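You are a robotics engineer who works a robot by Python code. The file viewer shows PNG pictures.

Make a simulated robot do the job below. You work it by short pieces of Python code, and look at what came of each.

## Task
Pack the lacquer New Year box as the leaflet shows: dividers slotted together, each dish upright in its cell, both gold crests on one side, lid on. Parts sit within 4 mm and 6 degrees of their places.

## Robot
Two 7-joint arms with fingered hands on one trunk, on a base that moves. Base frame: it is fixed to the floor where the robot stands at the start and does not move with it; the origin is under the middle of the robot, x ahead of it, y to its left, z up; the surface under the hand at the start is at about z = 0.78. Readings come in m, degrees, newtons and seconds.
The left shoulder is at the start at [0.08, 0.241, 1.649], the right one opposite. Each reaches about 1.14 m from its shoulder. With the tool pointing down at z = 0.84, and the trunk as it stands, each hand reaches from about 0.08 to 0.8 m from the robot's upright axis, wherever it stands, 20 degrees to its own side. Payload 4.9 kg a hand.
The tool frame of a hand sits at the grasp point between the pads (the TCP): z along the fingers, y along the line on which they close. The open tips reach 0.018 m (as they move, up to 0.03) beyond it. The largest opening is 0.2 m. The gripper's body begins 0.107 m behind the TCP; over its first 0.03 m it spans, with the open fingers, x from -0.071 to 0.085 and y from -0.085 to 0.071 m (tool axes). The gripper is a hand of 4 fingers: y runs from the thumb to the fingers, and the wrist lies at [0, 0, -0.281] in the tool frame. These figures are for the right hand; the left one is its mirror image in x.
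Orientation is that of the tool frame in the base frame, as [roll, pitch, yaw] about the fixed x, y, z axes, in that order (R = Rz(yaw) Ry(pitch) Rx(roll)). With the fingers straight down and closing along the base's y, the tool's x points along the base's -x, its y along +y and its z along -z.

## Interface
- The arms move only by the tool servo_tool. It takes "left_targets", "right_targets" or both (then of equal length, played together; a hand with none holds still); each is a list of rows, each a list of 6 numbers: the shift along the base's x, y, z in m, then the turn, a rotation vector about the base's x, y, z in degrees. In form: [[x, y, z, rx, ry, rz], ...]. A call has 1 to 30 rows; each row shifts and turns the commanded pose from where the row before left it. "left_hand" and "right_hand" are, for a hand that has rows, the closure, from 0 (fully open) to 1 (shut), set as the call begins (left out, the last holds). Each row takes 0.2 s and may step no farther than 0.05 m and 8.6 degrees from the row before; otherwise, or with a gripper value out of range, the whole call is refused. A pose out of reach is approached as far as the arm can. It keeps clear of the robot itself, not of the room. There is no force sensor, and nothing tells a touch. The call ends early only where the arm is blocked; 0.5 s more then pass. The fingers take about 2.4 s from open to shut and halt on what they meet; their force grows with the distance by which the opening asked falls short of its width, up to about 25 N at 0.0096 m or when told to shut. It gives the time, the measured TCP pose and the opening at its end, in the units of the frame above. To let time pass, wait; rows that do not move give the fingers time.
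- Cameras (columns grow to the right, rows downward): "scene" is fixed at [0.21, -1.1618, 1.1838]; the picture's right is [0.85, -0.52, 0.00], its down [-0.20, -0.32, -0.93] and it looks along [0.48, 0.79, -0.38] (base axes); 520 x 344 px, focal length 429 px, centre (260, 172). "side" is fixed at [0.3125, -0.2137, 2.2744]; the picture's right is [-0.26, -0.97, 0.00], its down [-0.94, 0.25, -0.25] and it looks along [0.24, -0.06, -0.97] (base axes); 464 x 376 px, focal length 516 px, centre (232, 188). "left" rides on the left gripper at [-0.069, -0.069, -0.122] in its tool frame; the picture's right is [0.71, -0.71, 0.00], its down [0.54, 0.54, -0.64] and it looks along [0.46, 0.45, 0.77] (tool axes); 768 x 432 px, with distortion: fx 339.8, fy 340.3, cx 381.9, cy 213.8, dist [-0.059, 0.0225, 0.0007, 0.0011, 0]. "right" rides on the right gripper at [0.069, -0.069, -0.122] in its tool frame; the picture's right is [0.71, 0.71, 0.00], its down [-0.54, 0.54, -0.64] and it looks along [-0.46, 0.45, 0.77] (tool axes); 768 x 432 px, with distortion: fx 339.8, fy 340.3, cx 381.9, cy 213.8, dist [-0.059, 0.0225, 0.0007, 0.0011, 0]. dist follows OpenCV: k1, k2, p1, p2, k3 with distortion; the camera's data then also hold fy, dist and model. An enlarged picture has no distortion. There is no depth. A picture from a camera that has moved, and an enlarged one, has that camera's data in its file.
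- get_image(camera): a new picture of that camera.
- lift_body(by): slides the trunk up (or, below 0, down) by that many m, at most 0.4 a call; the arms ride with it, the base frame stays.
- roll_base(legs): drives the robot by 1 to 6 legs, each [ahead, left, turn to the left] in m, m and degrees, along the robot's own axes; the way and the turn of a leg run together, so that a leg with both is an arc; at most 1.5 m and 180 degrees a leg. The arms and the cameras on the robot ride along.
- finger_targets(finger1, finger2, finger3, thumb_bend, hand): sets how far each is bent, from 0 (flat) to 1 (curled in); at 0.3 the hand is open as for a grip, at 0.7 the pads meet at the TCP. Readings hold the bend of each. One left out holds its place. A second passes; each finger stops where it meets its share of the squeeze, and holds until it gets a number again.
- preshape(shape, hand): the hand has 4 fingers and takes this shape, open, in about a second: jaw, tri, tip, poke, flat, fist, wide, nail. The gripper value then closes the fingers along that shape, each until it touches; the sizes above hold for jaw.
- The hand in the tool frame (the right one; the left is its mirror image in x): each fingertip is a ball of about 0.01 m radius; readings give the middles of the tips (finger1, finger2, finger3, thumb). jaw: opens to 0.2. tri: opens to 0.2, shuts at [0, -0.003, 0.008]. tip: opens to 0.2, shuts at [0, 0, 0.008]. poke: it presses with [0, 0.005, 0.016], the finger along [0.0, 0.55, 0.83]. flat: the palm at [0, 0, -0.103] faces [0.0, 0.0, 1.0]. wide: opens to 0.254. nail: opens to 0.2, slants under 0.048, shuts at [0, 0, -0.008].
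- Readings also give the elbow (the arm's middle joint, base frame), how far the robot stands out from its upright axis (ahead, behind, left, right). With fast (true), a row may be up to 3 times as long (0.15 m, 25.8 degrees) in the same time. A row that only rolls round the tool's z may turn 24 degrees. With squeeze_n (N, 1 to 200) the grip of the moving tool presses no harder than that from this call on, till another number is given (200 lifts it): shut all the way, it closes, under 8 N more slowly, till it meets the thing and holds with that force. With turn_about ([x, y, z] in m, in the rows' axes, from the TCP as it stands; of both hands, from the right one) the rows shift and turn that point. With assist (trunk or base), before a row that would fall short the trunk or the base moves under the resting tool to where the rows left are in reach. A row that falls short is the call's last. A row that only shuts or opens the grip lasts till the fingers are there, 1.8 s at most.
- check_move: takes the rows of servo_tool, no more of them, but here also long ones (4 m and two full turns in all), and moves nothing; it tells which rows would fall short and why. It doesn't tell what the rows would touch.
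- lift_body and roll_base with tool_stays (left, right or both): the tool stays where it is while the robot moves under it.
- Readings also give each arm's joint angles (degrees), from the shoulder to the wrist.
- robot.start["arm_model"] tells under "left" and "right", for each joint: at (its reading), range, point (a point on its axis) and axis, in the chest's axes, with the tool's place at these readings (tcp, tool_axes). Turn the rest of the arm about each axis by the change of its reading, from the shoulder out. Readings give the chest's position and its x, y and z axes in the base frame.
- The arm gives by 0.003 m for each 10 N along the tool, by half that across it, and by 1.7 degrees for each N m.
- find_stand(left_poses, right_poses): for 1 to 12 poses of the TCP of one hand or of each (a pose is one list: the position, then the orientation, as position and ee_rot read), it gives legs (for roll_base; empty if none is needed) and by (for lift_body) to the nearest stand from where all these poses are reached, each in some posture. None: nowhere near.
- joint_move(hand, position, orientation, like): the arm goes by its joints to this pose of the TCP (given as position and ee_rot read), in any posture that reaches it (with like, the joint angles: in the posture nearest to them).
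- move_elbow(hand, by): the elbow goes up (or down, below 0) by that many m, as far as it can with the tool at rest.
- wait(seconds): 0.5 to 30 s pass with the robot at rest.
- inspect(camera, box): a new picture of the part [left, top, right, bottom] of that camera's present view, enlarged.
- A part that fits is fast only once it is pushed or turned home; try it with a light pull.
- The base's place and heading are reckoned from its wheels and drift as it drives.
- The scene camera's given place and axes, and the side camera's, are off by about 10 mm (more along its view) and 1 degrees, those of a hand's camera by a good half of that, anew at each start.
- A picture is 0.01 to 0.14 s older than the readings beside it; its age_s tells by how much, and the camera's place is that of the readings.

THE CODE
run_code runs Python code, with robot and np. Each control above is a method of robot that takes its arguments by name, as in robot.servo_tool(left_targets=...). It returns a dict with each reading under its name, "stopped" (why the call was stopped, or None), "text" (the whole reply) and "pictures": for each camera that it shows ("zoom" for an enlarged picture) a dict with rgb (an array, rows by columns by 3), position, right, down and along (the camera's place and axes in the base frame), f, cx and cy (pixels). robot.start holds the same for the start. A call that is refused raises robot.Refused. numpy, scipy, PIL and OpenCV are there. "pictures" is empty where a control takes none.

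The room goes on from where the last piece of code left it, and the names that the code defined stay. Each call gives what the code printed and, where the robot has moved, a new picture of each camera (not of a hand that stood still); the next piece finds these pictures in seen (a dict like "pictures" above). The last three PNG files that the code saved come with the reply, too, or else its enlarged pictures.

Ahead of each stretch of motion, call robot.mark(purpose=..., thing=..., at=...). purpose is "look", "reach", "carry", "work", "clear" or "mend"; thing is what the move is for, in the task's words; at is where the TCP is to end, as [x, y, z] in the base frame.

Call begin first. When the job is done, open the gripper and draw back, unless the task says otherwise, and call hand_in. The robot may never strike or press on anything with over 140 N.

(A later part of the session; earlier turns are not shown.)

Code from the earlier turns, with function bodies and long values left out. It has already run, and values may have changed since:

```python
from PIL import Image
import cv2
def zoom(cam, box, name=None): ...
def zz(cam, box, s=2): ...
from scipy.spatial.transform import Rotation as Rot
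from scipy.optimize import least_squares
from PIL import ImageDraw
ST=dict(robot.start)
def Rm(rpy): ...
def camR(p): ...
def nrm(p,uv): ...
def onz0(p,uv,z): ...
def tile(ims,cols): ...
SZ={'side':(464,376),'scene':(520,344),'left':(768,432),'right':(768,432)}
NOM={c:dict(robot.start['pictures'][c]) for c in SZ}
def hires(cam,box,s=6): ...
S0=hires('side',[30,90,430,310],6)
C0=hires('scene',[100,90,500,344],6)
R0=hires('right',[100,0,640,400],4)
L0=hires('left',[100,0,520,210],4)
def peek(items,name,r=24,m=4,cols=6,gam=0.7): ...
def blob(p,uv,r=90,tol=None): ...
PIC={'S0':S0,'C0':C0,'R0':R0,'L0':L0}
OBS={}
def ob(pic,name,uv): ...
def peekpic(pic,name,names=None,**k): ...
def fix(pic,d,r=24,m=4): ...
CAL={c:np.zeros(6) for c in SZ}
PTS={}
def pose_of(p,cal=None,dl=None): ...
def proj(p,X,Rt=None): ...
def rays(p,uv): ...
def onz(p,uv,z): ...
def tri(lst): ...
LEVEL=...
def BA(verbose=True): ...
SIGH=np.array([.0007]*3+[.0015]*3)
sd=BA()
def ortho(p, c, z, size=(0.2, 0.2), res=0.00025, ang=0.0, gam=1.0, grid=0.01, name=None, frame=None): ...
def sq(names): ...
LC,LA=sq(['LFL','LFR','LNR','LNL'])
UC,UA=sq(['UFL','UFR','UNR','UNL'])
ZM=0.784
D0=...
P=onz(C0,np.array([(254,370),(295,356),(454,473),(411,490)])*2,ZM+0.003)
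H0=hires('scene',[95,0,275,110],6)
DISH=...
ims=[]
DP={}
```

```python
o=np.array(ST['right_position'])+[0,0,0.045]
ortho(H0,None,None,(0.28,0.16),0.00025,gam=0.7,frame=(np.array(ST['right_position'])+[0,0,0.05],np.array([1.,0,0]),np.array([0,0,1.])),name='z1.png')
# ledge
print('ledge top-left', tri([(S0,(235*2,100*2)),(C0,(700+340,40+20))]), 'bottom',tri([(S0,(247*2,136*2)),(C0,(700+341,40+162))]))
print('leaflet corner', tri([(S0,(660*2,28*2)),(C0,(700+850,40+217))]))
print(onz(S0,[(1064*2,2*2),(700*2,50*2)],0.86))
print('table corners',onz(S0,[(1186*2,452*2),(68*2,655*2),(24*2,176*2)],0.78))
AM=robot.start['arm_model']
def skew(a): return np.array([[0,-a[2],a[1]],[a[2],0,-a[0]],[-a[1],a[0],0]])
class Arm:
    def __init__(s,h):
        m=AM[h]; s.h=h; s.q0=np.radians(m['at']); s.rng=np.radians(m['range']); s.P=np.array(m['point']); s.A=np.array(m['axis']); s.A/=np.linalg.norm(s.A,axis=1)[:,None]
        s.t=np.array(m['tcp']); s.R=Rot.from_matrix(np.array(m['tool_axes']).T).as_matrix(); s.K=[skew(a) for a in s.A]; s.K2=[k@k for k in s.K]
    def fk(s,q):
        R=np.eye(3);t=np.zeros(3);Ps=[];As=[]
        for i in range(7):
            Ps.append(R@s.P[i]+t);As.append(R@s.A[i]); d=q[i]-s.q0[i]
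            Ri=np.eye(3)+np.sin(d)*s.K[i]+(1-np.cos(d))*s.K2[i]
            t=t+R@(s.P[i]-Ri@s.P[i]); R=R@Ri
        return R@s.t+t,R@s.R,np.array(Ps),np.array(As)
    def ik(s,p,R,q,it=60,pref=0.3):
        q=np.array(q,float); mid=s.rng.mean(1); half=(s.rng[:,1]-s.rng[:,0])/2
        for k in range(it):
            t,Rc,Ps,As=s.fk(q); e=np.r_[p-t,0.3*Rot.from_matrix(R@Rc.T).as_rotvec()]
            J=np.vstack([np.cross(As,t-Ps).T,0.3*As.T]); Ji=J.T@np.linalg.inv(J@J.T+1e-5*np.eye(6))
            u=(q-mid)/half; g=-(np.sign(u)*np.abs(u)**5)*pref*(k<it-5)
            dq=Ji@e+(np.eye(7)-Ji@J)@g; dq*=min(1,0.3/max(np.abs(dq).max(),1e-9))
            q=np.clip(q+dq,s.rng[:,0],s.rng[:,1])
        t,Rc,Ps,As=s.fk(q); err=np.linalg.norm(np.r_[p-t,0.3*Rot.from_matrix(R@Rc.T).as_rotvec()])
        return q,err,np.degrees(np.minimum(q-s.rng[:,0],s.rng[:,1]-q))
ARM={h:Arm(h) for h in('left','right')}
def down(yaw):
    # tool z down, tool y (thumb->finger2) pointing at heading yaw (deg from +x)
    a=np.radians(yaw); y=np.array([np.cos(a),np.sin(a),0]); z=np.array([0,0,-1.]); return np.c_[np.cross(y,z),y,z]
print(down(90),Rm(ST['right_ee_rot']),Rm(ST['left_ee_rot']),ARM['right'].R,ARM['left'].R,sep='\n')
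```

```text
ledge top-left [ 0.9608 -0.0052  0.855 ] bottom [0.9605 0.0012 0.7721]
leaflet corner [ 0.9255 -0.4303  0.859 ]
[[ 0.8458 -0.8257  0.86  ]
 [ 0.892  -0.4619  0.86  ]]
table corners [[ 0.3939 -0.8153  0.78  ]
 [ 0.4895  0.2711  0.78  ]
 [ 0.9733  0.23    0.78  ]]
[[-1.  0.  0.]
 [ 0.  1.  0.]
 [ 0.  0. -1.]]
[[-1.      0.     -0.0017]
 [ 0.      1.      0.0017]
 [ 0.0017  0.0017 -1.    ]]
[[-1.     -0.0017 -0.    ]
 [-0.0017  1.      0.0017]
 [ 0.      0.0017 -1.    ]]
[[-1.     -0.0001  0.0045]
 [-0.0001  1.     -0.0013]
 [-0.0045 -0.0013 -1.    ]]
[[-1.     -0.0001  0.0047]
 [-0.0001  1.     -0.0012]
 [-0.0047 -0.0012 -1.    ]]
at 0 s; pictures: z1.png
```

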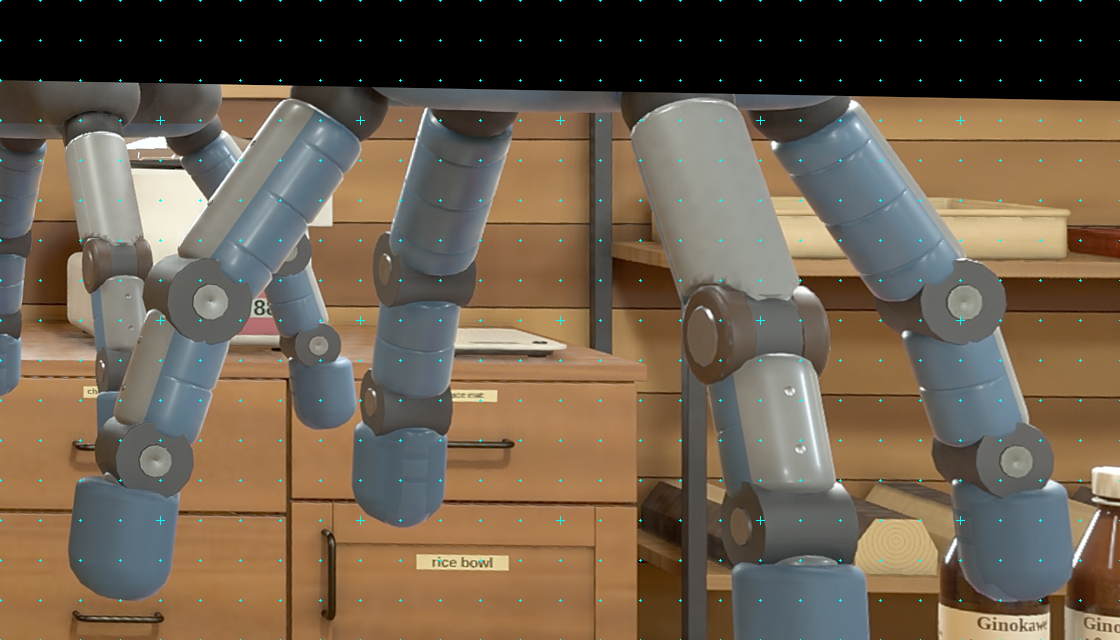

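```python
Q0={h:np.radians(ST[h+'_joint angles']) for h in ARM}
def feas(h,p,R,chest):
    best=(-99,None)
    q,err,m=ARM[h].ik(np.array(p)-chest,R,Q0[h],it=40)
    return (m[:6].min() if err<0.001 else -err*1000),np.degrees(q),m
keys=[('right','a',(0.7425,-0.7466,0.80)),('right','c',(0.536,-0.769,0.80)),('right','f',(0.48,-0.54,0.80)),('right','f_hi',(0.48,-0.54,0.93)),('right','beans',(0.835,-0.628,0.82)),('right','beans_hi',(0.835,-0.628,0.9)),('right','G2',(0.86,-0.255,0.82)),('right','G1hi',(0.486,-0.41,0.97)),('right','box',(0.62,-0.1,0.98)),('right','boxlo',(0.69,-0.06,0.83)),
('left','roe',(0.891,0.164,0.82)),('left','e',(0.87,-0.06,0.80)),('left','kelp',(0.82,-0.173,0.82)),('left','box',(0.62,-0.1,0.98)),('left','boxlo',(0.56,-0.14,0.82))]
print([k[1] for k in keys])
for bx in (0.06,0.10):
  for by in (-0.12,-0.2):
    for lift in (-0.05,-0.1,-0.15,-0.2):
        ch=np.array([bx+0.005,by+0.002,1.6487+lift])
        print(bx,by,lift,np.array([feas(h,p,down(90),ch)[0] for h,n,p in keys]).round(0))
print('eave',tri([(C0,(909*2,52*2)),(S0,(0,0))]) if 0 else '')
p=zoom('side',[270,0,400,105],'z1.png')
print(tri([(NOM['side']|{'cam':'side'},(297,46)),(C0,(909*2,52*2))]))
```

```text
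['a', 'c', 'f', 'f_hi', 'beans', 'beans_hi', 'G2', 'G1hi', 'box', 'boxlo', 'roe', 'e', 'kelp', 'box', 'boxlo']
0.06 -0.12 -0.05 [-21.  34.  29.  11. -33.  25. -20.   6.   7.  34. -38. -50. -30.   6.  27.]
0.06 -0.12 -0.1 [ 24.  26.  22.   4.  -7.  29.  26. -13.   1.  26. -11. -23.  -3.  -2.  20.]
0.06 -0.12 -0.15 [ 33.  19.  15. -25.  33.  22.  31. -74. -27.  19.  29.  19.  34. -51.  13.]
0.06 -0.12 -0.2 [  25.   12.    8.  -86.   26.   15.   23. -150.    2.   13.   27.   31.   25. -104.    7.]
0.06 -0.2 -0.05 [ 27.  31.  29.  11. -13.  34. -33.   6.  10.  39. -50. -38.  -7.   5.  26.]
0.06 -0.2 -0.1 [ 36.  24.  23.   4.  31.  25. -86. -12.   5.  30. -20. -10.  35. -10.  19.]
0.06 -0.2 -0.15 [ 27.  17.  16. -25.  30.  18.  35. -74.   3.  23.  23.  32.  29. -61.  13.]
0.06 -0.2 -0.2 [  20.   10.    9.  -88.   22.   12.   26. -150.   13.   17.   29.   28.   21. -118.    6.]
0.1 -0.12 -0.05 [ 22.  32.  30.  12. -35.  32.  30.   7.   6.  31.  -5. -19.  13.   5.  26.]
0.1 -0.12 -0.1 [ 37.  25.  23.   4.  37.  24.  34.  -7.  -5.  23.  36.  27.  36. -12.  19.]
0.1 -0.12 -0.15 [ 28.  18.  16. -24.  28.  17.  26. -70. -49.  17.  29.  32.  28. -64.  13.]
0.1 -0.12 -0.2 [  21.   11.    9.  -87.   21.   10.   19. -151.  -12.   10.   21.   24.   20. -121.    6.]
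0.1 -0.2 -0.05 [ 40.  30.  30.  12.  33.  28.  16.   7.   8.  35. -14. -87.  36.   4.  26.]
0.1 -0.2 -0.1 [ 31.  23.  24.   5.  33.  20.  37.  -5.   3.  27.  31.  36.  32. -19.  19.]
0.1 -0.2 -0.15 [ 24.  16.  17. -19.  25.  14.  28. -68.   1.  21.  30.  30.  24. -73.  12.]
0.1 -0.2 -0.2 [  17.    9.   10.  -85.   18.    8.   21. -151.   14.   15.   22.   22.   17. -134.    5.]
eave 
[ 0.9703 -0.5607  0.9608]
at 0 s; pictures: z1.png
```

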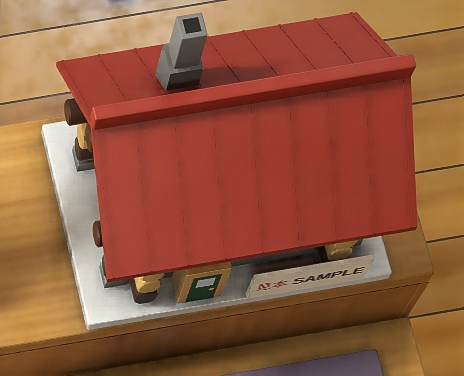

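```python
SIDE=NOM['side']|{'cam':'side'}
print('eave',tri([(SIDE,(299.7,77.8)),(C0,(909*2,52*2))]))
for z in (0.1,0.2,0.3,0.4):
    print(z,onz(SIDE,[(232,338),(160,362),(250,340)],z)[:,:2].ravel(), onz(R0,[(868*2,50*2),(921*2,143*2),(850*2,70*2),(1000*2,190*2)],z)[:,:2].ravel())
Image.fromarray((255*(zoom('side',[120,280,320,376])['rgb']/255.)**0.6).astype(np.uint8)).resize((928,752)).save('z1.png')
print(robot.find_stand(left_poses=[[0.891,0.164,0.82,180,0,90],[0.87,-0.06,0.80,180,0,90],[0.62,-0.1,0.97,180,0,180]],right_poses=[[0.835,-0.628,0.82,180,0,90],[0.7425,-0.7466,0.80,180,0,180],[0.86,-0.255,0.82,180,0,90],[0.62,-0.1,0.97,180,0,180]])['text'])
```

```text
eave [ 0.9108 -0.5682  0.9532]
0.1 [ 0.2615 -0.191   0.2479  0.1121  0.2349 -0.2594] [ 0.2851 -0.0638  0.2901  0.1098  0.3162 -0.0585  0.2333  0.2681]
0.2 [ 0.264  -0.1921  0.251   0.0971  0.2386 -0.2574] [ 0.2994 -0.106   0.3039  0.0514  0.3276 -0.1012  0.2524  0.195 ]
0.3 [ 0.2664 -0.1932  0.2541  0.0821  0.2423 -0.2553] [ 0.3137 -0.1483  0.3178 -0.0069  0.339  -0.144   0.2715  0.122 ]
0.4 [ 0.2689 -0.1944  0.2572  0.0671  0.2459 -0.2533] [ 0.328  -0.1905  0.3316 -0.0653  0.3504 -0.1867  0.2906  0.0489]
legs: [[0.15, 0.0, 0.0], [0.0, 0.0, -15.0]]
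by: -0.5
at 0 s; pictures: scene, side, z1.png
```

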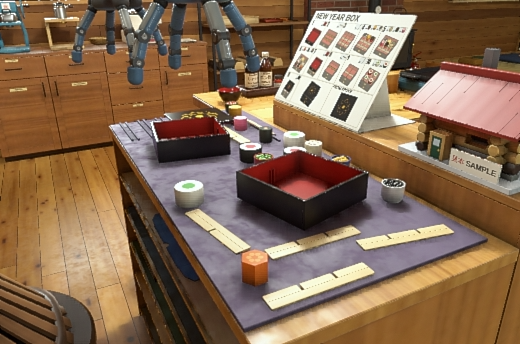

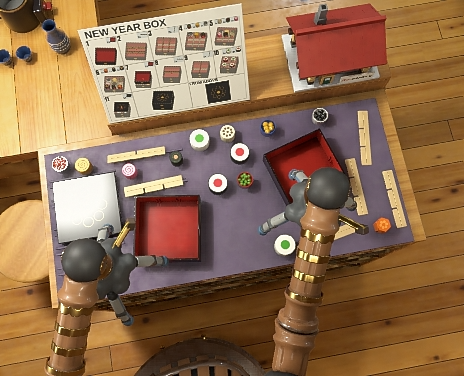

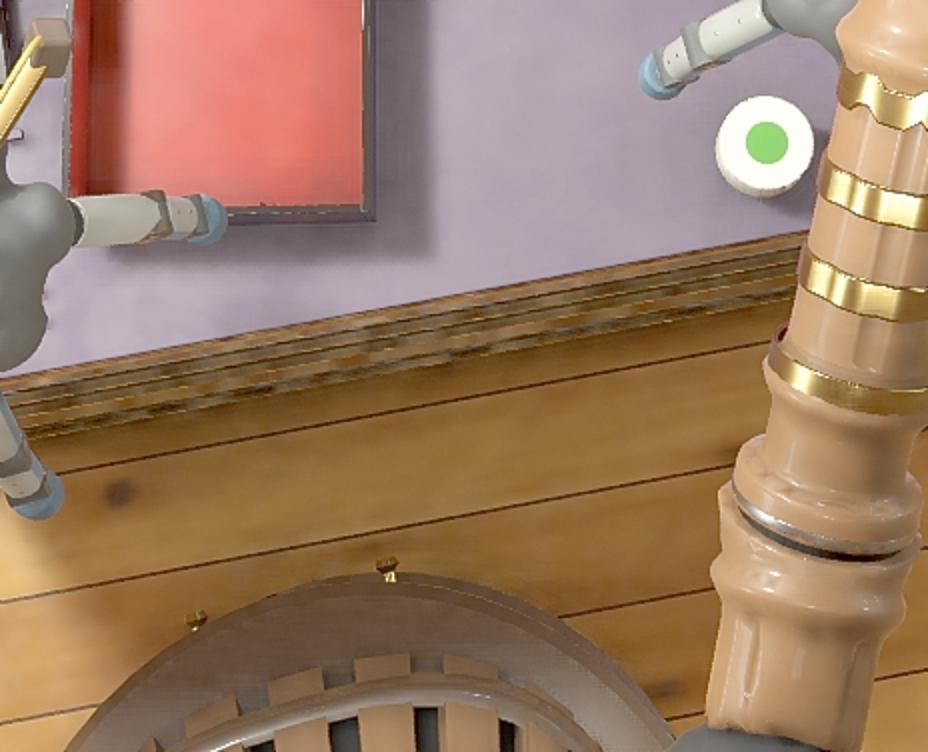

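```python
def Rv(v): return Rot.from_rotvec(np.radians(np.array(v,float))).as_matrix()
def hd(a): a=np.radians(a); return np.array([np.cos(a),np.sin(a),0.])
def tilt(phi,al):  # swings a down-pointing tool toward heading phi by al degrees
    return Rv(np.cross([0,0,-1.],hd(phi))*al)
ch=np.array([0.105,-0.15,1.6487-0.08])
for phi in (60,76,90,105):
  for al in (45,60,75,90):
    P=np.array([0.56,-0.30,0.93])
    out=[]
    for yaw in (phi,phi-180):
        m,q,mm=feas('right',P,tilt(phi,al)@down(yaw),ch); out.append((round(m),round(q[6])))
    for yaw in (phi,phi-180):
        m,q,mm=feas('left',P,tilt(phi,al-90)@down(yaw),ch); out.append((round(m),round(q[6])))
    print(phi,al,out)
```

```text
60 45 [(31, -73), (-42, -145), (20, 92), (-98, 172)]
60 60 [(39, -87), (-432, -172), (17, 99), (-191, 172)]
60 75 [(37, -101), (-555, -172), (14, 105), (-345, 172)]
60 90 [(30, -113), (-602, -172), (10, 109), (-438, 172)]
76 45 [(23, -83), (-319, -172), (28, 103), (-575, 172)]
76 60 [(24, -93), (-493, -172), (23, 112), (-613, 172)]
76 75 [(21, -103), (-569, -172), (17, 119), (-616, 172)]
76 90 [(13, -112), (-619, -172), (10, 123), (-541, 172)]
90 45 [(12, -94), (-480, -172), (38, 114), (39, -65)]
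90 60 [(9, -101), (-561, -172), (29, 126), (29, -54)]
90 75 [(5, -108), (-606, -172), (19, 133), (20, -46)]
90 90 [(0, -115), (-701, -172), (10, 136), (10, -37)]
105 45 [(1, -106), (1, 75), (41, 128), (41, -47)]
105 60 [(-16, -110), (-22, 70), (35, 141), (36, -38)]
105 75 [(-16, -112), (-46, 66), (22, 149), (22, -30)]
105 90 [(3, -118), (-50, 61), (10, 148), (10, -22)]
at 0 s; pictures: none, as the robot has not moved
```

```python
LOG=[]
def upd(r,show=True):
    global ST
    ST=dict(ST); ST.update({k:v for k,v in r.items() if k not in('pictures',)})
    LOG.append({k:v for k,v in r.items() if k not in('pictures',)})
    if r.get('stopped'): print('STOPPED:',r['stopped'])
    return r
robot.mark(purpose='reach',thing='first divider',at=[0.565,-0.669,0.80])
r=upd(robot.roll_base(legs=[[0.10,-0.14,0]])); print(r['text'])
r=upd(robot.lift_body(by=-0.08)); print(r['text'])
r=upd(robot.preshape(shape='nail',hand='right')); 
r=upd(robot.preshape(shape='tip',hand='left')); print(r['text'])
```

```text
time: 2.1
left_position: [0.5976, -0.1222, 1.0407]
left_ee_rot: [179.8, -0.1, -179.9]
left_opening: 0.2003
left_shape: jaw
left_bend: [0.3, 0.3, 0.3, 0.3]
left_fingertips: [[-0.1101, 0.0, 0.0078], [0.0004, 0.1092, 0.0089], [0.1104, 0.0008, 0.0086], [0.0006, -0.1103, 0.0089]]
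left_joint angles: [-20.8, 3.8, -7.6, 108.4, 0.5, -112.1, 118.5]
left_elbow: [0.244, 0.0717, 1.2056]
right_position: [0.6044, -0.596, 1.0593]
right_ee_rot: [179.8, -0.2, 180.0]
right_opening: 0.2
right_shape: jaw
right_bend: [0.3, 0.3, 0.3, 0.3]
right_fingertips: [[0.1088, 0.0006, 0.0078], [0.0005, 0.1097, 0.0078], [-0.109, -0.0006, 0.0084], [0.0006, -0.1101, 0.0084]]
right_joint angles: [22.8, 4.8, 4.3, 110.2, -0.3, -114.9, -117.1]
right_elbow: [0.2515, -0.4163, 1.2062]
trunk travel left (down, up): [-0.667, 0.173]
robot x, y, heading: [0.1012, -0.1394, 0.2]
stands out: [0.624, 0.3, 0.338, 0.576]
chest position: [0.1059, -0.1436, 1.6482]
chest axes: [[1.0, -0.0002, -0.0034], [0.0002, 1.0, 0.002], [0.0034, -0.002, 1.0]]
time: 3.6
left_position: [0.5972, -0.1193, 0.961]
left_ee_rot: [179.9, -0.1, -179.9]
left_opening: 0.2003
left_shape: jaw
left_bend: [0.3, 0.3, 0.3, 0.3]
left_fingertips: [[-0.1101, 0.0, 0.0078], [0.0004, 0.1092, 0.0089], [0.1104, 0.0008, 0.0086], [0.0006, -0.1103, 0.0089]]
left_joint angles: [-20.9, 3.8, -7.5, 108.3, 0.5, -112.1, 118.6]
left_elbow: [0.2443, 0.07, 1.125]
right_position: [0.6033, -0.5955, 0.9814]
right_ee_rot: [179.9, -0.1, 180.0]
right_opening: 0.2
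right_shape: jaw
right_bend: [0.3, 0.3, 0.3, 0.3]
right_fingertips: [[0.1088, 0.0006, 0.0078], [0.0005, 0.1097, 0.0078], [-0.109, -0.0006, 0.0084], [0.0006, -0.1101, 0.0084]]
right_joint angles: [22.6, 4.9, 4.5, 110.1, -0.4, -114.9, -117.2]
right_elbow: [0.2538, -0.4149, 1.1302]
trunk travel left (down, up): [-0.587, 0.253]
robot x, y, heading: [0.1011, -0.1392, 0.2]
stands out: [0.624, 0.3, 0.34, 0.575]
chest position: [0.1042, -0.1421, 1.5694]
chest axes: [[1.0, 0.0, -0.0028], [0.0, 1.0, 0.0011], [0.0028, -0.0011, 1.0]]
time: 5.4
left_position: [0.5972, -0.1195, 0.9606]
left_ee_rot: [179.9, -0.1, -179.9]
left_opening: 0.2003
left_shape: tip
left_bend: [0.0, 0.3, 0.0, 0.3]
left_fingertips: [[-0.1421, 0.0, -0.0102], [0.0004, 0.1092, 0.0089], [0.1413, -0.0003, -0.0101], [0.0006, -0.1103, 0.0089]]
left_joint angles: [-20.9, 3.8, -7.5, 108.3, 0.5, -112.1, 118.6]
left_elbow: [0.2443, 0.07, 1.125]
right_position: [0.6042, -0.5939, 0.9804]
right_ee_rot: [179.9, -0.1, 180.0]
right_opening: 0.1996
right_shape: nail
right_bend: [0.0, 0.3, 0.0, 0.3]
right_fingertips: [[0.1464, 0.0008, -0.0136], [0.0005, 0.1097, 0.0078], [-0.1457, -0.0002, -0.0128], [0.0006, -0.1101, 0.0084]]
right_joint angles: [22.6, 4.9, 4.5, 110.0, -0.4, -114.9, -117.2]
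right_elbow: [0.2538, -0.4149, 1.1302]
trunk travel left (down, up): [-0.587, 0.253]
robot x, y, heading: [0.101, -0.1392, 0.2]
stands out: [0.663, 0.3, 0.34, 0.575]
chest position: [0.1041, -0.1422, 1.5693]
chest axes: [[1.0, 0.0, -0.0028], [0.0, 1.0, 0.0011], [0.0028, -0.0011, 1.0]]
at 5 s; pictures: scene, right, left, side
```

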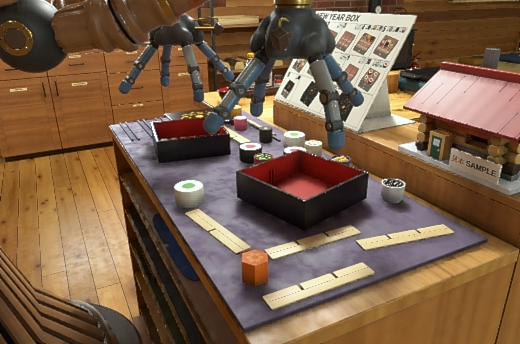

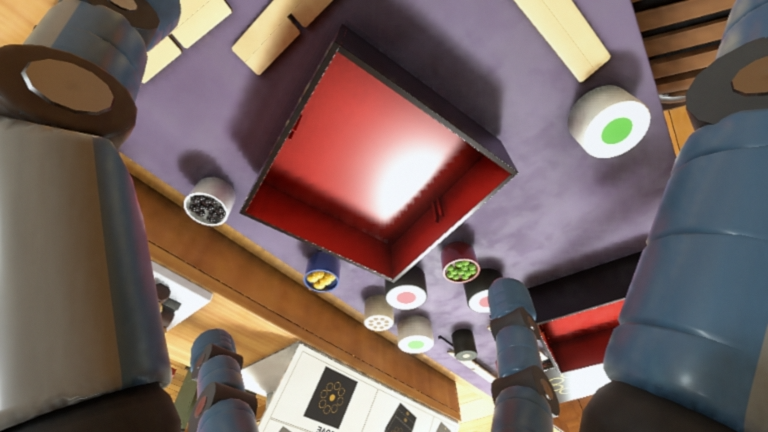

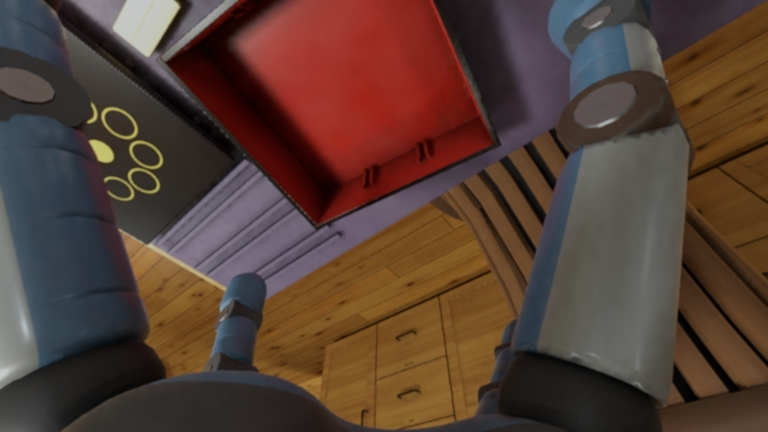

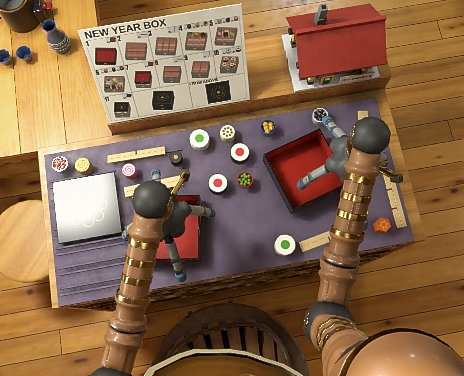

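```python
MOUNT={'right':np.array([0.069,-0.069,-0.122]),'left':np.array([-0.069,-0.069,-0.122])}
MR={}
for h in MOUNT:
    p=seen[h]; R=Rm(ST[h+'_ee_rot'])
    print(h,p['position'],np.array(ST[h+'_position'])+R@MOUNT[h],ST[h+'_position'],ST[h+'_ee_rot']); print(R.T@camR(p))
    print(Rm(robot.start[h+'_ee_rot']).T@camR(robot.start['pictures'][h]))
    for i in range(2): print(robot.get_image(camera=h)['pictures'][h]['position'])
R1=hires('right',[130,0,660,380],4); L1=hires('left',[60,0,560,300],4)
PIC['R1']=R1;PIC['L1']=L1
def show(p,name,s=0.5,gam=0.8,box=None):
    a=p['rgb'] if box is None else p['rgb'][box[1]:box[3],box[0]:box[2]]
    im=Image.fromarray((255*(a/255.)**gam).astype(np.uint8)); im.resize((int(im.width*s),int(im.height*s)),Image.LANCZOS).save(name)
show(R1,'z1.png');show(L1,'z2.png',gam=0.7)
C1=hires('scene',[190,0,380,160],6); show(C1,'z3.png',1,0.7)
```

```text
right [ 0.5346 -0.6619  1.1023] [ 0.5354 -0.6631  1.1024] [0.6042, -0.5939, 0.9804] [179.9, -0.1, 180.0]
[[ 0.7066 -0.5433 -0.4533]
 [ 0.7076  0.5417  0.4537]
 [-0.0009 -0.6414  0.7672]]
[[ 0.7075 -0.5411 -0.4546]
 [ 0.7067  0.5429  0.4536]
 [ 0.0014 -0.6422  0.7665]]
[ 0.5346 -0.6619  1.1023]
[ 0.5346 -0.6619  1.1023]
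left [ 0.6658 -0.1884  1.0832] [ 0.6665 -0.1886  1.0824] [0.5972, -0.1195, 0.9606] [179.9, -0.1, -179.9]
[[ 0.7072  0.5416  0.4546]
 [-0.7071  0.5408  0.4556]
 [ 0.0009 -0.6436  0.7653]]
[[ 0.7071  0.5408  0.4556]
 [-0.7071  0.5423  0.4538]
 [-0.0017 -0.643   0.7658]]
[ 0.6658 -0.1884  1.0832]
[ 0.6658 -0.1884  1.0832]
at 5 s; pictures: z1.png, z2.png, z3.png
```

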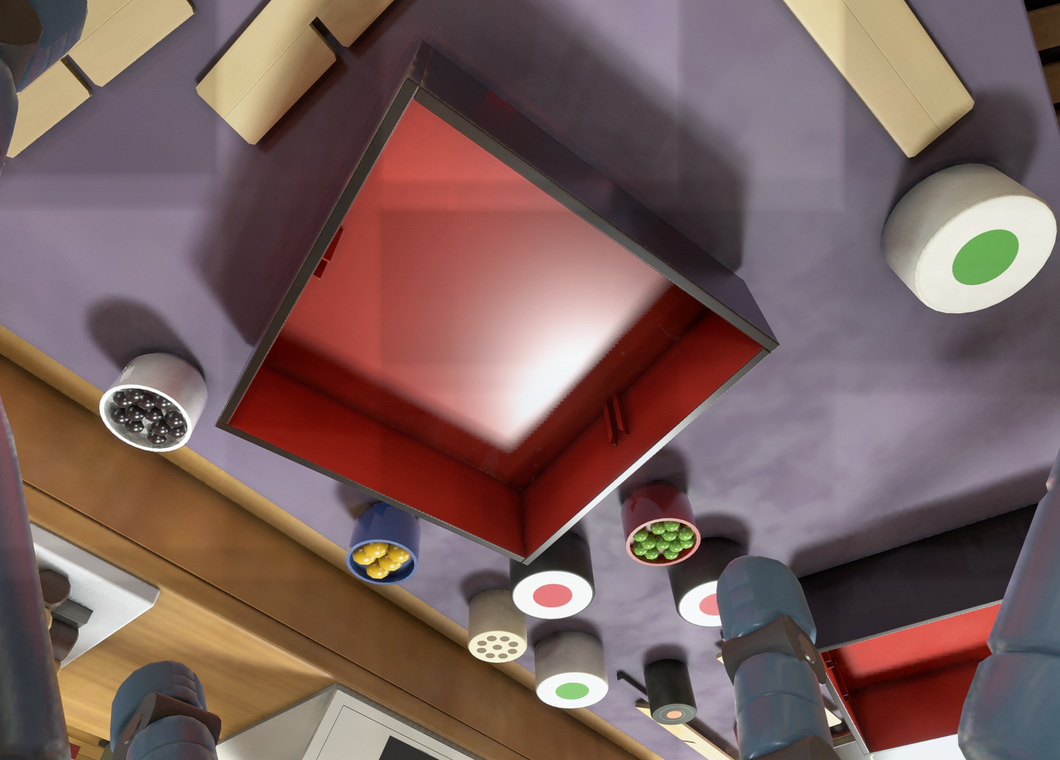

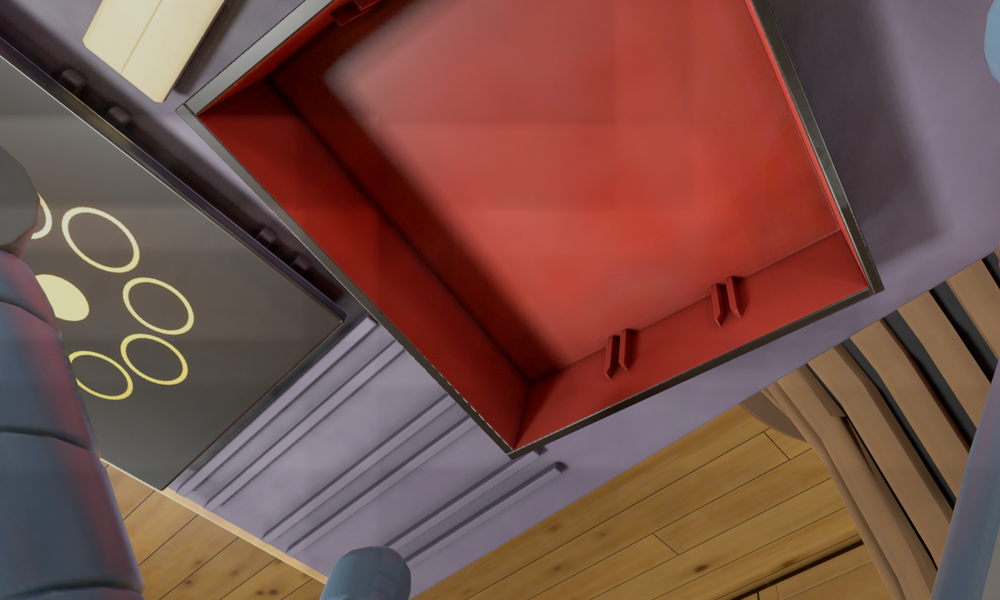

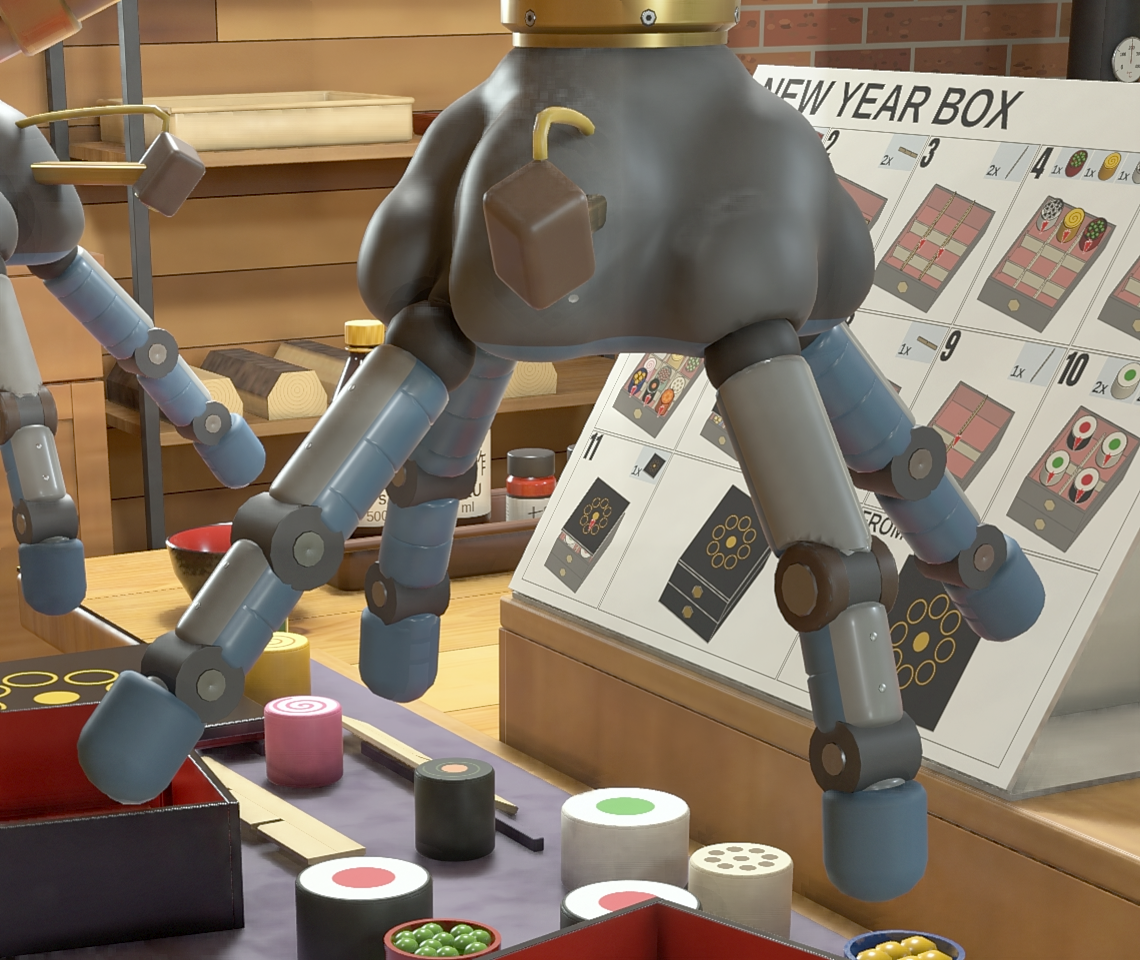

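```python
s40,c40=np.sin(np.radians(40)),np.cos(np.radians(40)); q2=np.sqrt(.5)
MR['right']=np.array([[q2,q2,0],[-c40*q2,c40*q2,-s40],[-s40*q2,s40*q2,c40]]).T
MR['left']=np.array([[q2,-q2,0],[c40*q2,c40*q2,-s40],[s40*q2,s40*q2,c40]]).T
def tool_of(p):
    h=p['cam']; R=camR(p)@MR[h].T; return np.array(p['position'])-R@MOUNT[h],R
def pic(cam):
    p=dict(robot.get_image(camera=cam)['pictures'][cam]); p['cam']=cam; return p
def tool(h): return tool_of(pic(h))
def rpy(R): return Rot.from_matrix(R).as_euler('xyz',degrees=True)
for p in (R0,R1,L0,L1): t,R=tool_of(p); print(p['cam'],t,rpy(R))
def feat(p,kind):
    k='_f'+kind
    if k not in p:
        a=p['rgb'].astype(np.float32)
        if kind=='red': v=a[...,0]-0.5*(a[...,1]+a[...,2])
        elif kind=='yel': v=0.5*(a[...,0]+a[...,1])-a[...,2]+0.35*a[...,1]
        elif kind=='grey': v=a.mean(2)
        else: v=a
        p[k]=cv2.GaussianBlur(v,(0,0),0.8)
    return p[k]
def inpic(p,uv,m=3):
    H,W=p['rgb'].shape[:2]; return (uv[:,0]>m)&(uv[:,0]<W-m)&(uv[:,1]>m)&(uv[:,1]<H-m)
def edge(p,A,B,kind='red',inside=None,search=10,n=40,thr=2.0,tol=0.8,minfrac=0.25):
    # returns two points on the fitted image line; 'inside' = 3D point on the side where the feature is high
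    s=np.linspace(0,1,n); X=A+(B-A)*s[:,None]; R,t=pose_of(p)
    ok=((X-t)@R[:,2])>0.02
    uv=proj(p,X); ok&=inpic(p,uv,search+3)
    if ok.sum()<6: return None
    uv=uv[ok]; d=uv[-1]-uv[0]; L=np.linalg.norm(d)
    if L<6: return None
    d/=L; nn=np.array([-d[1],d[0]])
    if inside is not None and (proj(p,inside)[0]-uv[0])@nn<0: nn=-nn
    o=np.arange(-search,search+.01,0.5); F=feat(p,kind); pr=0
    for k in(-1.5,0,1.5):
        P=(uv[:,None,:]+o[None,:,None]*nn+k*d-0.5).astype(np.float32)
        pr=pr+cv2.remap(F,P[...,0],P[...,1],cv2.INTER_CUBIC)/3
    g=np.gradient(pr,0.5,axis=1)
    if g.ndim==3: g=np.linalg.norm(g,axis=2)
    elif inside is None: g=np.abs(g)
    j=np.clip(g.argmax(1),1,len(o)-2); i=np.arange(len(j)); a,b,c=g[i,j-1],g[i,j],g[i,j+1]
    off=o[j]+0.5*np.clip(0.5*(a-c)/(a-2*b+c-1e-9),-1,1); good=(b>thr)&(j>1)&(j<len(o)-2)
    if good.sum()<5: return None
    P=(uv+off[:,None]*nn)[good]; x=(P-uv[0])@d; y=(P-uv[0])@nn; best=None
    for i1 in range(len(x)):
        for i2 in range(i1+3,len(x),2):
            k=(y[i2]-y[i1])/(x[i2]-x[i1])
            if abs(k)>max(0.12,4/L): continue
            inl=np.abs(y-y[i1]-k*(x-x[i1]))<tol
            if best is None or inl.sum()>best.sum(): best=inl
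    if best is None or best.sum()<max(5,minfrac*ok.sum()): return None
    k=np.polyfit(x[best],y[best],1); xs=np.array([x[best].min(),x[best].max()])
    return uv[0]+xs[:,None]*d+np.polyval(k,xs)[:,None]*nn
def T(o,X): return np.atleast_2d(X)@Rot.from_rotvec(o[3:6]).as_matrix().T+o[:3]
def eres(p,A,B,uv,Rt=None):
    R,t=Rt or pose_of(p); a=(A-t)@R; b=(B-t)@R; l=np.cross(a,b); l/=np.linalg.norm(l[:2])
    return (nrm(p,uv)@l[:2]+l[2])*p['f']
HI=0.089
def rim_edges(p,o,search=10,h=HI):
    out=[]; c=np.array([[h,h,0],[h,-h,0],[-h,-h,0],[-h,h,0]])
    for i in range(4):
        A,B=c[i],c[(i+1)%4]; A,B=A+(B-A)*.03,B+(A-B)*.03
        uv=edge(p,T(o,A)[0],T(o,B)[0],'red',T(o,(A+B)/2*0.9)[0],search,n=60,thr=1.5)
        if uv is not None: out.append((A,B,uv))
    return out
OBJ={'L':np.r_[LC,0,0,np.radians(LA)],'U':np.r_[UC,0,0,np.radians(UA)]}
EOBS={}
for q in PIC:
    for o in OBJ:
        if (q,o) in [('R1','L'),('L1','U'),('L0','U'),('L0','L')]: continue
        EOBS[(q,o)]=rim_edges(PIC[q],OBJ[o],30 if q in('R1','L1') else 6)
        print(q,o,[eres(PIC[q],T(OBJ[o],A)[0],T(OBJ[o],B)[0],uv).round(1) for A,B,uv in EOBS[(q,o)]])
for n,uv in dict(G1=(985,257),G2=(572,691),R2=(552,595),kelp=(673,714),lotus=(497,647)).items(): ob('R1',n,blob(R1,np.array(uv)*2,120))
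for n,uv in dict(UNR=(405,78),UNL=(778,345),UFL=(527,565),UFR=(216,427),railA=(618,678)).items(): ob('R1',n,np.array(uv)*2)
for n,uv in dict(LFL=(175,110),LNL=(511,459),LNR=(884,290),r1=(556,469),lidNL=(163,490),r3l=(288,551),r4l=(266,540),r5l=(209,508)).items(): ob('L1',n,np.array(uv)*2)
peekpic('R1','z1.png');peekpic('L1','z2.png')
```

```text
right [ 0.5038 -0.4539  1.0604] [ 179.9858   -0.0751 -179.9679]
right [ 0.6032 -0.5928  0.9801] [179.939   -0.2125 179.96  ]
left [0.4958 0.0195 1.0422] [ 179.9553   -0.0811 -179.898 ]
left [ 0.5965 -0.1191  0.9615] [ 179.8192   -0.1072 -179.9044]
S0 L [array([0.5, 1.2]), array([1.6, 1.9]), array([1.8, 2.3]), array([1.7, 2.3])]
S0 U [array([1.6, 1.1]), array([1.4, 1.4]), array([1.1, 1.7])]
C0 L [array([1.1, 1.5]), array([-0.2,  0.9]), array([2.3, 3.1]), array([0.7, 1.5])]
C0 U [array([1., 1.]), array([1.9, 0.9]), array([1.2, 1.1]), array([1.3, 1.4])]
R0 L [array([0.1, 0.9]), array([1.3, 2. ]), array([2.7, 3.2]), array([0.8, 1.9])]
R0 U [array([1.4, 0.9]), array([2.2, 1.6]), array([3.3, 3.1])]
R1 U [array([6.6, 7.4]), array([5.2, 9.6]), array([-6.7, -4.2]), array([-1.2,  0.8])]
L1 L [array([-10.2,  -9. ]), array([9.6, 9.9]), array([-7.1,  0.6]), array([-10.9,  -8.1])]
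at 5 s; pictures: z1.png, z2.png
```

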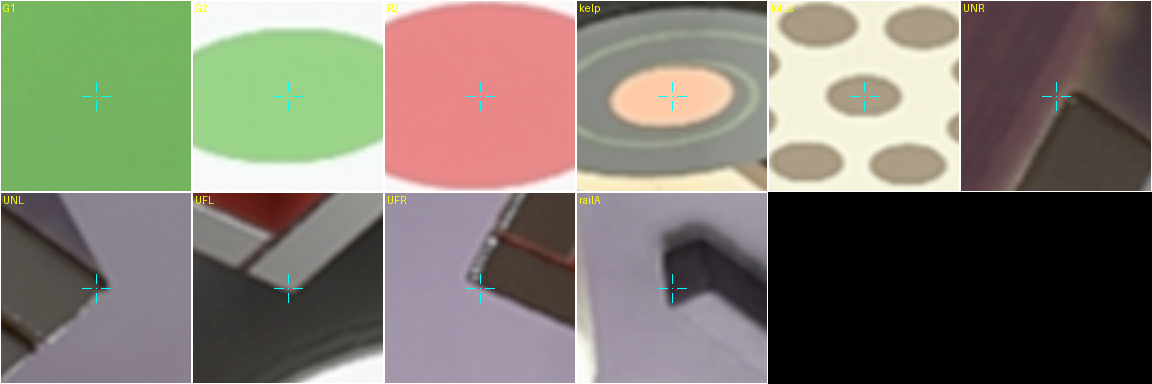

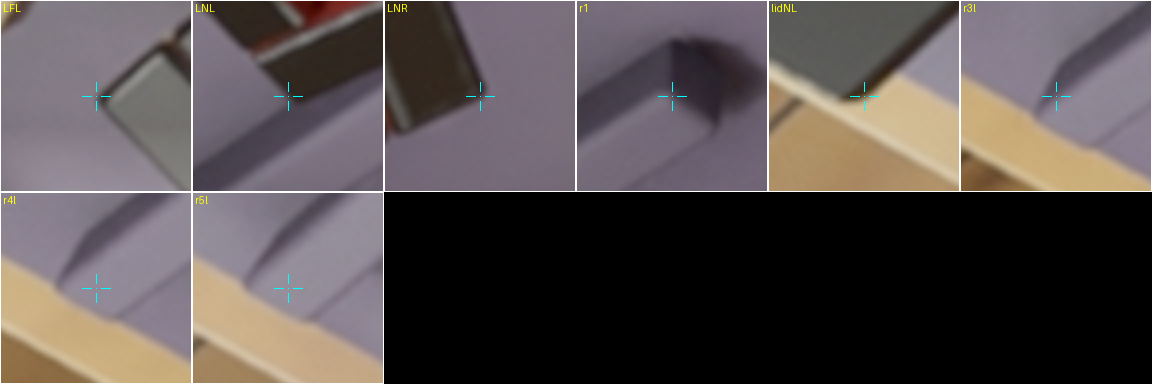

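```python
fix('R1',dict(UNR=(1073,90),UNL=(111,286),UFL=(291,295),UFR=(466,282),railA=(690,298)))
fix('L1',dict(LFL=(99,101),LNL=(296,108),LNR=(484,99),r1=(693,116),lidNL=(843,100),r3l=(1058,132),r4l=(82,303),r5l=(272,303)))
SHP={'hi':0.0885}
def BA(verbose=True):
    cnt={}
    for _,n in OBS: cnt[n]=cnt.get(n,0)+1
    names=sorted(n for n in cnt if cnt[n]>=2)
    pics=sorted({q for q,_ in OBS}|{q for (q,_),v in EOBS.items() if v}); hp=[q for q in pics if PIC[q]['cam'] in('left','right')]
    cams=list(SZ); objs=sorted({o for (_,o),v in EOBS.items() if v})
    for n in names:
        if n not in PTS: PTS[n]=tri([(PIC[q],uv) for (q,m),uv in OBS.items() if m==n])
    x0=np.concatenate([CAL[c] for c in cams]+[PIC[q].get('dl',np.zeros(6)) for q in hp]+[PTS[n] for n in names]+[OBJ[o][[0,1,2,5]] for o in objs]+[[SHP['hi']]])
    byp={q:[n for (r,n) in OBS if r==q and n in names] for q in pics}
    uvs={q:np.array([OBS[(q,n)] for n in byp[q]]) for q in pics}
    ix={q:[names.index(n) for n in byp[q]] for q in pics}
    i0=24+6*len(hp); i1=i0+3*len(names)
    base={q:(camR(PIC[q]),np.array(PIC[q]['position'])) for q in pics}
    EN={k:(np.array([e[0] for e in v]),np.array([e[1] for e in v]),np.array([nrm(PIC[k[0]],e[2]) for e in v])) for k,v in EOBS.items() if v}
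    def un(x):
        cal={c:x[6*i:6*i+6] for i,c in enumerate(cams)}
        dl={q:x[24+6*i:30+6*i] for i,q in enumerate(hp)}
        ob_={o:np.r_[x[i1+4*i:i1+4*i+3],0,0,x[i1+4*i+3]] for i,o in enumerate(objs)}
        return cal,dl,x[i0:i1].reshape(-1,3),ob_,x[-1]
    def f(x,rep=False):
        cal,dl,P,ob_,hi=un(x); r=[]; Rt={}
        for q in pics:
            p=PIC[q]; R,t=base[q]; c=cal[p['cam']]; d=dl.get(q,np.zeros(6))
            Rt[q]=(cv2.Rodrigues(d[3:].copy())[0]@R@cv2.Rodrigues(c[3:].copy())[0],t+R@c[:3]+d[:3])
            if byp[q]:
                e=proj(p,P[ix[q]],Rt[q])-uvs[q]; r.append((e/1.0).ravel())
                if rep: print(q,'rms',np.sqrt((e**2).mean()).round(2),[(n,v.round(1)) for n,v in zip(byp[q],e) if np.abs(v).max()>2.5])
        for (q,o),(A,B,N) in EN.items():
            R,t=Rt[q]; k=hi/HI
            l=np.cross((T(ob_[o],A*k)-t)@R,(T(ob_[o],B*k)-t)@R); l/=np.linalg.norm(l[:,:2],axis=1)[:,None]
            e=((N*l[:,None,:2]).sum(2)+l[:,2:])*PIC[q]['f']; r.append(e.ravel()/1.0)
            if rep: print(q,o,e.ravel().round(1))
        for c in cams:
            s=[.007,.007,.012,.012,.012,.012] if c in('side','scene') else [.004,.004,.006,.007,.007,.007]
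            r.append(cal[c]/s)
        for q in hp: r.append(dl[q]/PIC[q].get('sigh',SIGH))
        for g in LEVEL:
            z=np.array([P[names.index(n),2] for n in g if n in names])
            if len(z)>1: r.append((z-z.mean())/0.0004)
        return np.concatenate(r)
    s=least_squares(f,x0,x_scale=0.001,loss='soft_l1',f_scale=2.0,max_nfev=25)
    cal,dl,P,ob_,hi=un(s.x); SHP['hi']=hi
    for c in cams: CAL[c]=cal[c].copy()
    for q in hp: PIC[q]['dl']=dl[q].copy()
    for n,X in zip(names,P): PTS[n]=X.copy()
    for o in objs: OBJ[o]=ob_[o].copy()
    sd=np.sqrt(np.diag(np.linalg.inv(s.jac.T@s.jac)))
    for i,c in enumerate(cams): print(c,(CAL[c][:3]*1000).round(1),np.degrees(CAL[c][3:]).round(2),'sd',(sd[6*i:6*i+3]*1000).round(1),np.degrees(sd[6*i+3:6*i+6]).round(2))
    for q in hp: print(q,(dl[q][:3]*1000).round(1),np.degrees(dl[q][3:]).round(2),end='; ')
    print()
    if verbose: f(s.x,True)
    for i,o in enumerate(objs): print(o,OBJ[o][:3],np.degrees(OBJ[o][5]).round(2),'sd',(sd[i1+4*i:i1+4*i+3]*1000).round(1))
    print('hi',hi)
SIGH=np.array([.0004]*3+[.0007]*3)
for q in('R0','L0'): PIC[q]['sigh']=np.array([.002,.002,.0005,.001,.001,.003])
BA()
print({n:PTS[n] for n in('G1','matNR','r1','lidc')})
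```

```text
side [ 0.7 -7.1 -3. ] [ 0.23 -0.23  0.3 ] sd [4.2 4.7 6.2] [0.16 0.14 0.22]
scene [-14.5   5.3   3.5] [-0.35  0.21  0.91] sd [4.2 3.4 4.9] [0.05 0.21 0.09]
left [ 4.4 -0.1 -4.6] [ 0.06 -0.25 -0.8 ] sd [3.5 2.9 3.7] [0.11 0.18 0.19]
right [-0.1  2.9  8.4] [-0.56  0.2  -0.35] sd [2.9 3.  3.8] [0.07 0.16 0.18]
L0 [0.6 0.1 0.5] [ 0.03  0.01 -0.16]; L1 [-0.  -0.  -0.3] [-0.01 -0.01  0.01]; R0 [-0.8  0.4 -0.2] [-0.02  0.03 -0.05]; R1 [0.1 0.  0.1] [ 0.01 -0.02  0.01]; 
C0 rms 0.62 [('LFL', array([ 3.4, -1.1]))]
L0 rms 0.48 []
L1 rms 0.53 []
R0 rms 0.56 []
R1 rms 0.23 []
S0 rms 0.47 []
S0 L [-0.2  0.   0.2 -0.1 -0.3  0.   0.1  0.4]
S0 U [-0.2 -0.5  0.1 -0.1 -0.3  0.1]
C0 L [ 0.4  0.3 -0.4  0.5  0.2  0.9  0.1  0.7]
C0 U [ 0.  -0.1  0.7 -0.6 -0.   0.1  0.3  0.4]
R0 L [-0.7 -0.5  0.1  0.   0.   0.2 -0.4  0.4]
R0 U [-0.2 -0.6 -0.3 -0.5 -0.   0.2]
R1 U [ 0.3 -0.1 -0.3  0.2 -0.1  0.1 -0.3  0. ]
L1 L [ 0.1  0.3  0.3 -0.3 -0.4  0.3  0.5 -0.5]
L [ 0.6184 -0.0999  0.8445] -14.0 sd [3.4 3.6 3.8]
U [ 0.6777 -0.5296  0.8506] 10.44 sd [3.1 3.2 3.8]
hi 0.08792767653111806
{'G1': array([ 0.4854, -0.4105,  0.8229]), 'matNR': array([ 0.401 , -0.7794,  0.7864]), 'r1': array([0.5026, 0.0422, 0.7938]), 'lidc': array([0.746 , 0.1146, 0.8081])}
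at 5 s; pictures: none, as the robot has not moved
```

```python
S1=hires('side',[110,100,400,290],6)
def tips_world(h,st,tR):
    t,R=tR; return np.array(st[h+'_fingertips'])@R.T+t
def ballpeek(items,name,R=0.02,px=240,cols=4):
    ims=[]
    for lab,p,X in items:
        Rc,t=pose_of(p); d=(X-t)/np.linalg.norm(X-t); up=np.array([0,0,1.]) if abs(d[2])<0.85 else np.array([1.,0,0])
        rt=np.cross(d,up); rt/=np.linalg.norm(rt); up=np.cross(rt,d)
        im=ortho(p,None,None,(2*R,2*R),2*R/px,gam=0.7,grid=0,frame=(X,rt,up)); dr=ImageDraw.Draw(im); k=px/2/R*0.01
        dr.ellipse([px/2-k,px/2-k,px/2+k,px/2+k],outline=(255,255,0)); dr.text((3,3),lab,fill=(255,255,0)); dr.point([px/2,px/2],fill=(255,0,0))
        ims.append(im)
    tile(ims,cols).save(name)
it=[];it2=[]
for h,hp,cp,sp in(('right',R0,H0,S0),('left',L0,H0,S0),('right',R1,C1,S1),('left',L1,C1,S1)):
    W=tips_world(h,hp['st'],tool_of(hp))
    for i,X in enumerate(W): it.append((h+str(i),cp,X)); it2.append((h+str(i),sp,X))
ballpeek(it,'z1.png');ballpeek(it2,'z2.png')
```

```text
at 5 s; pictures: z1.png, z2.png
```

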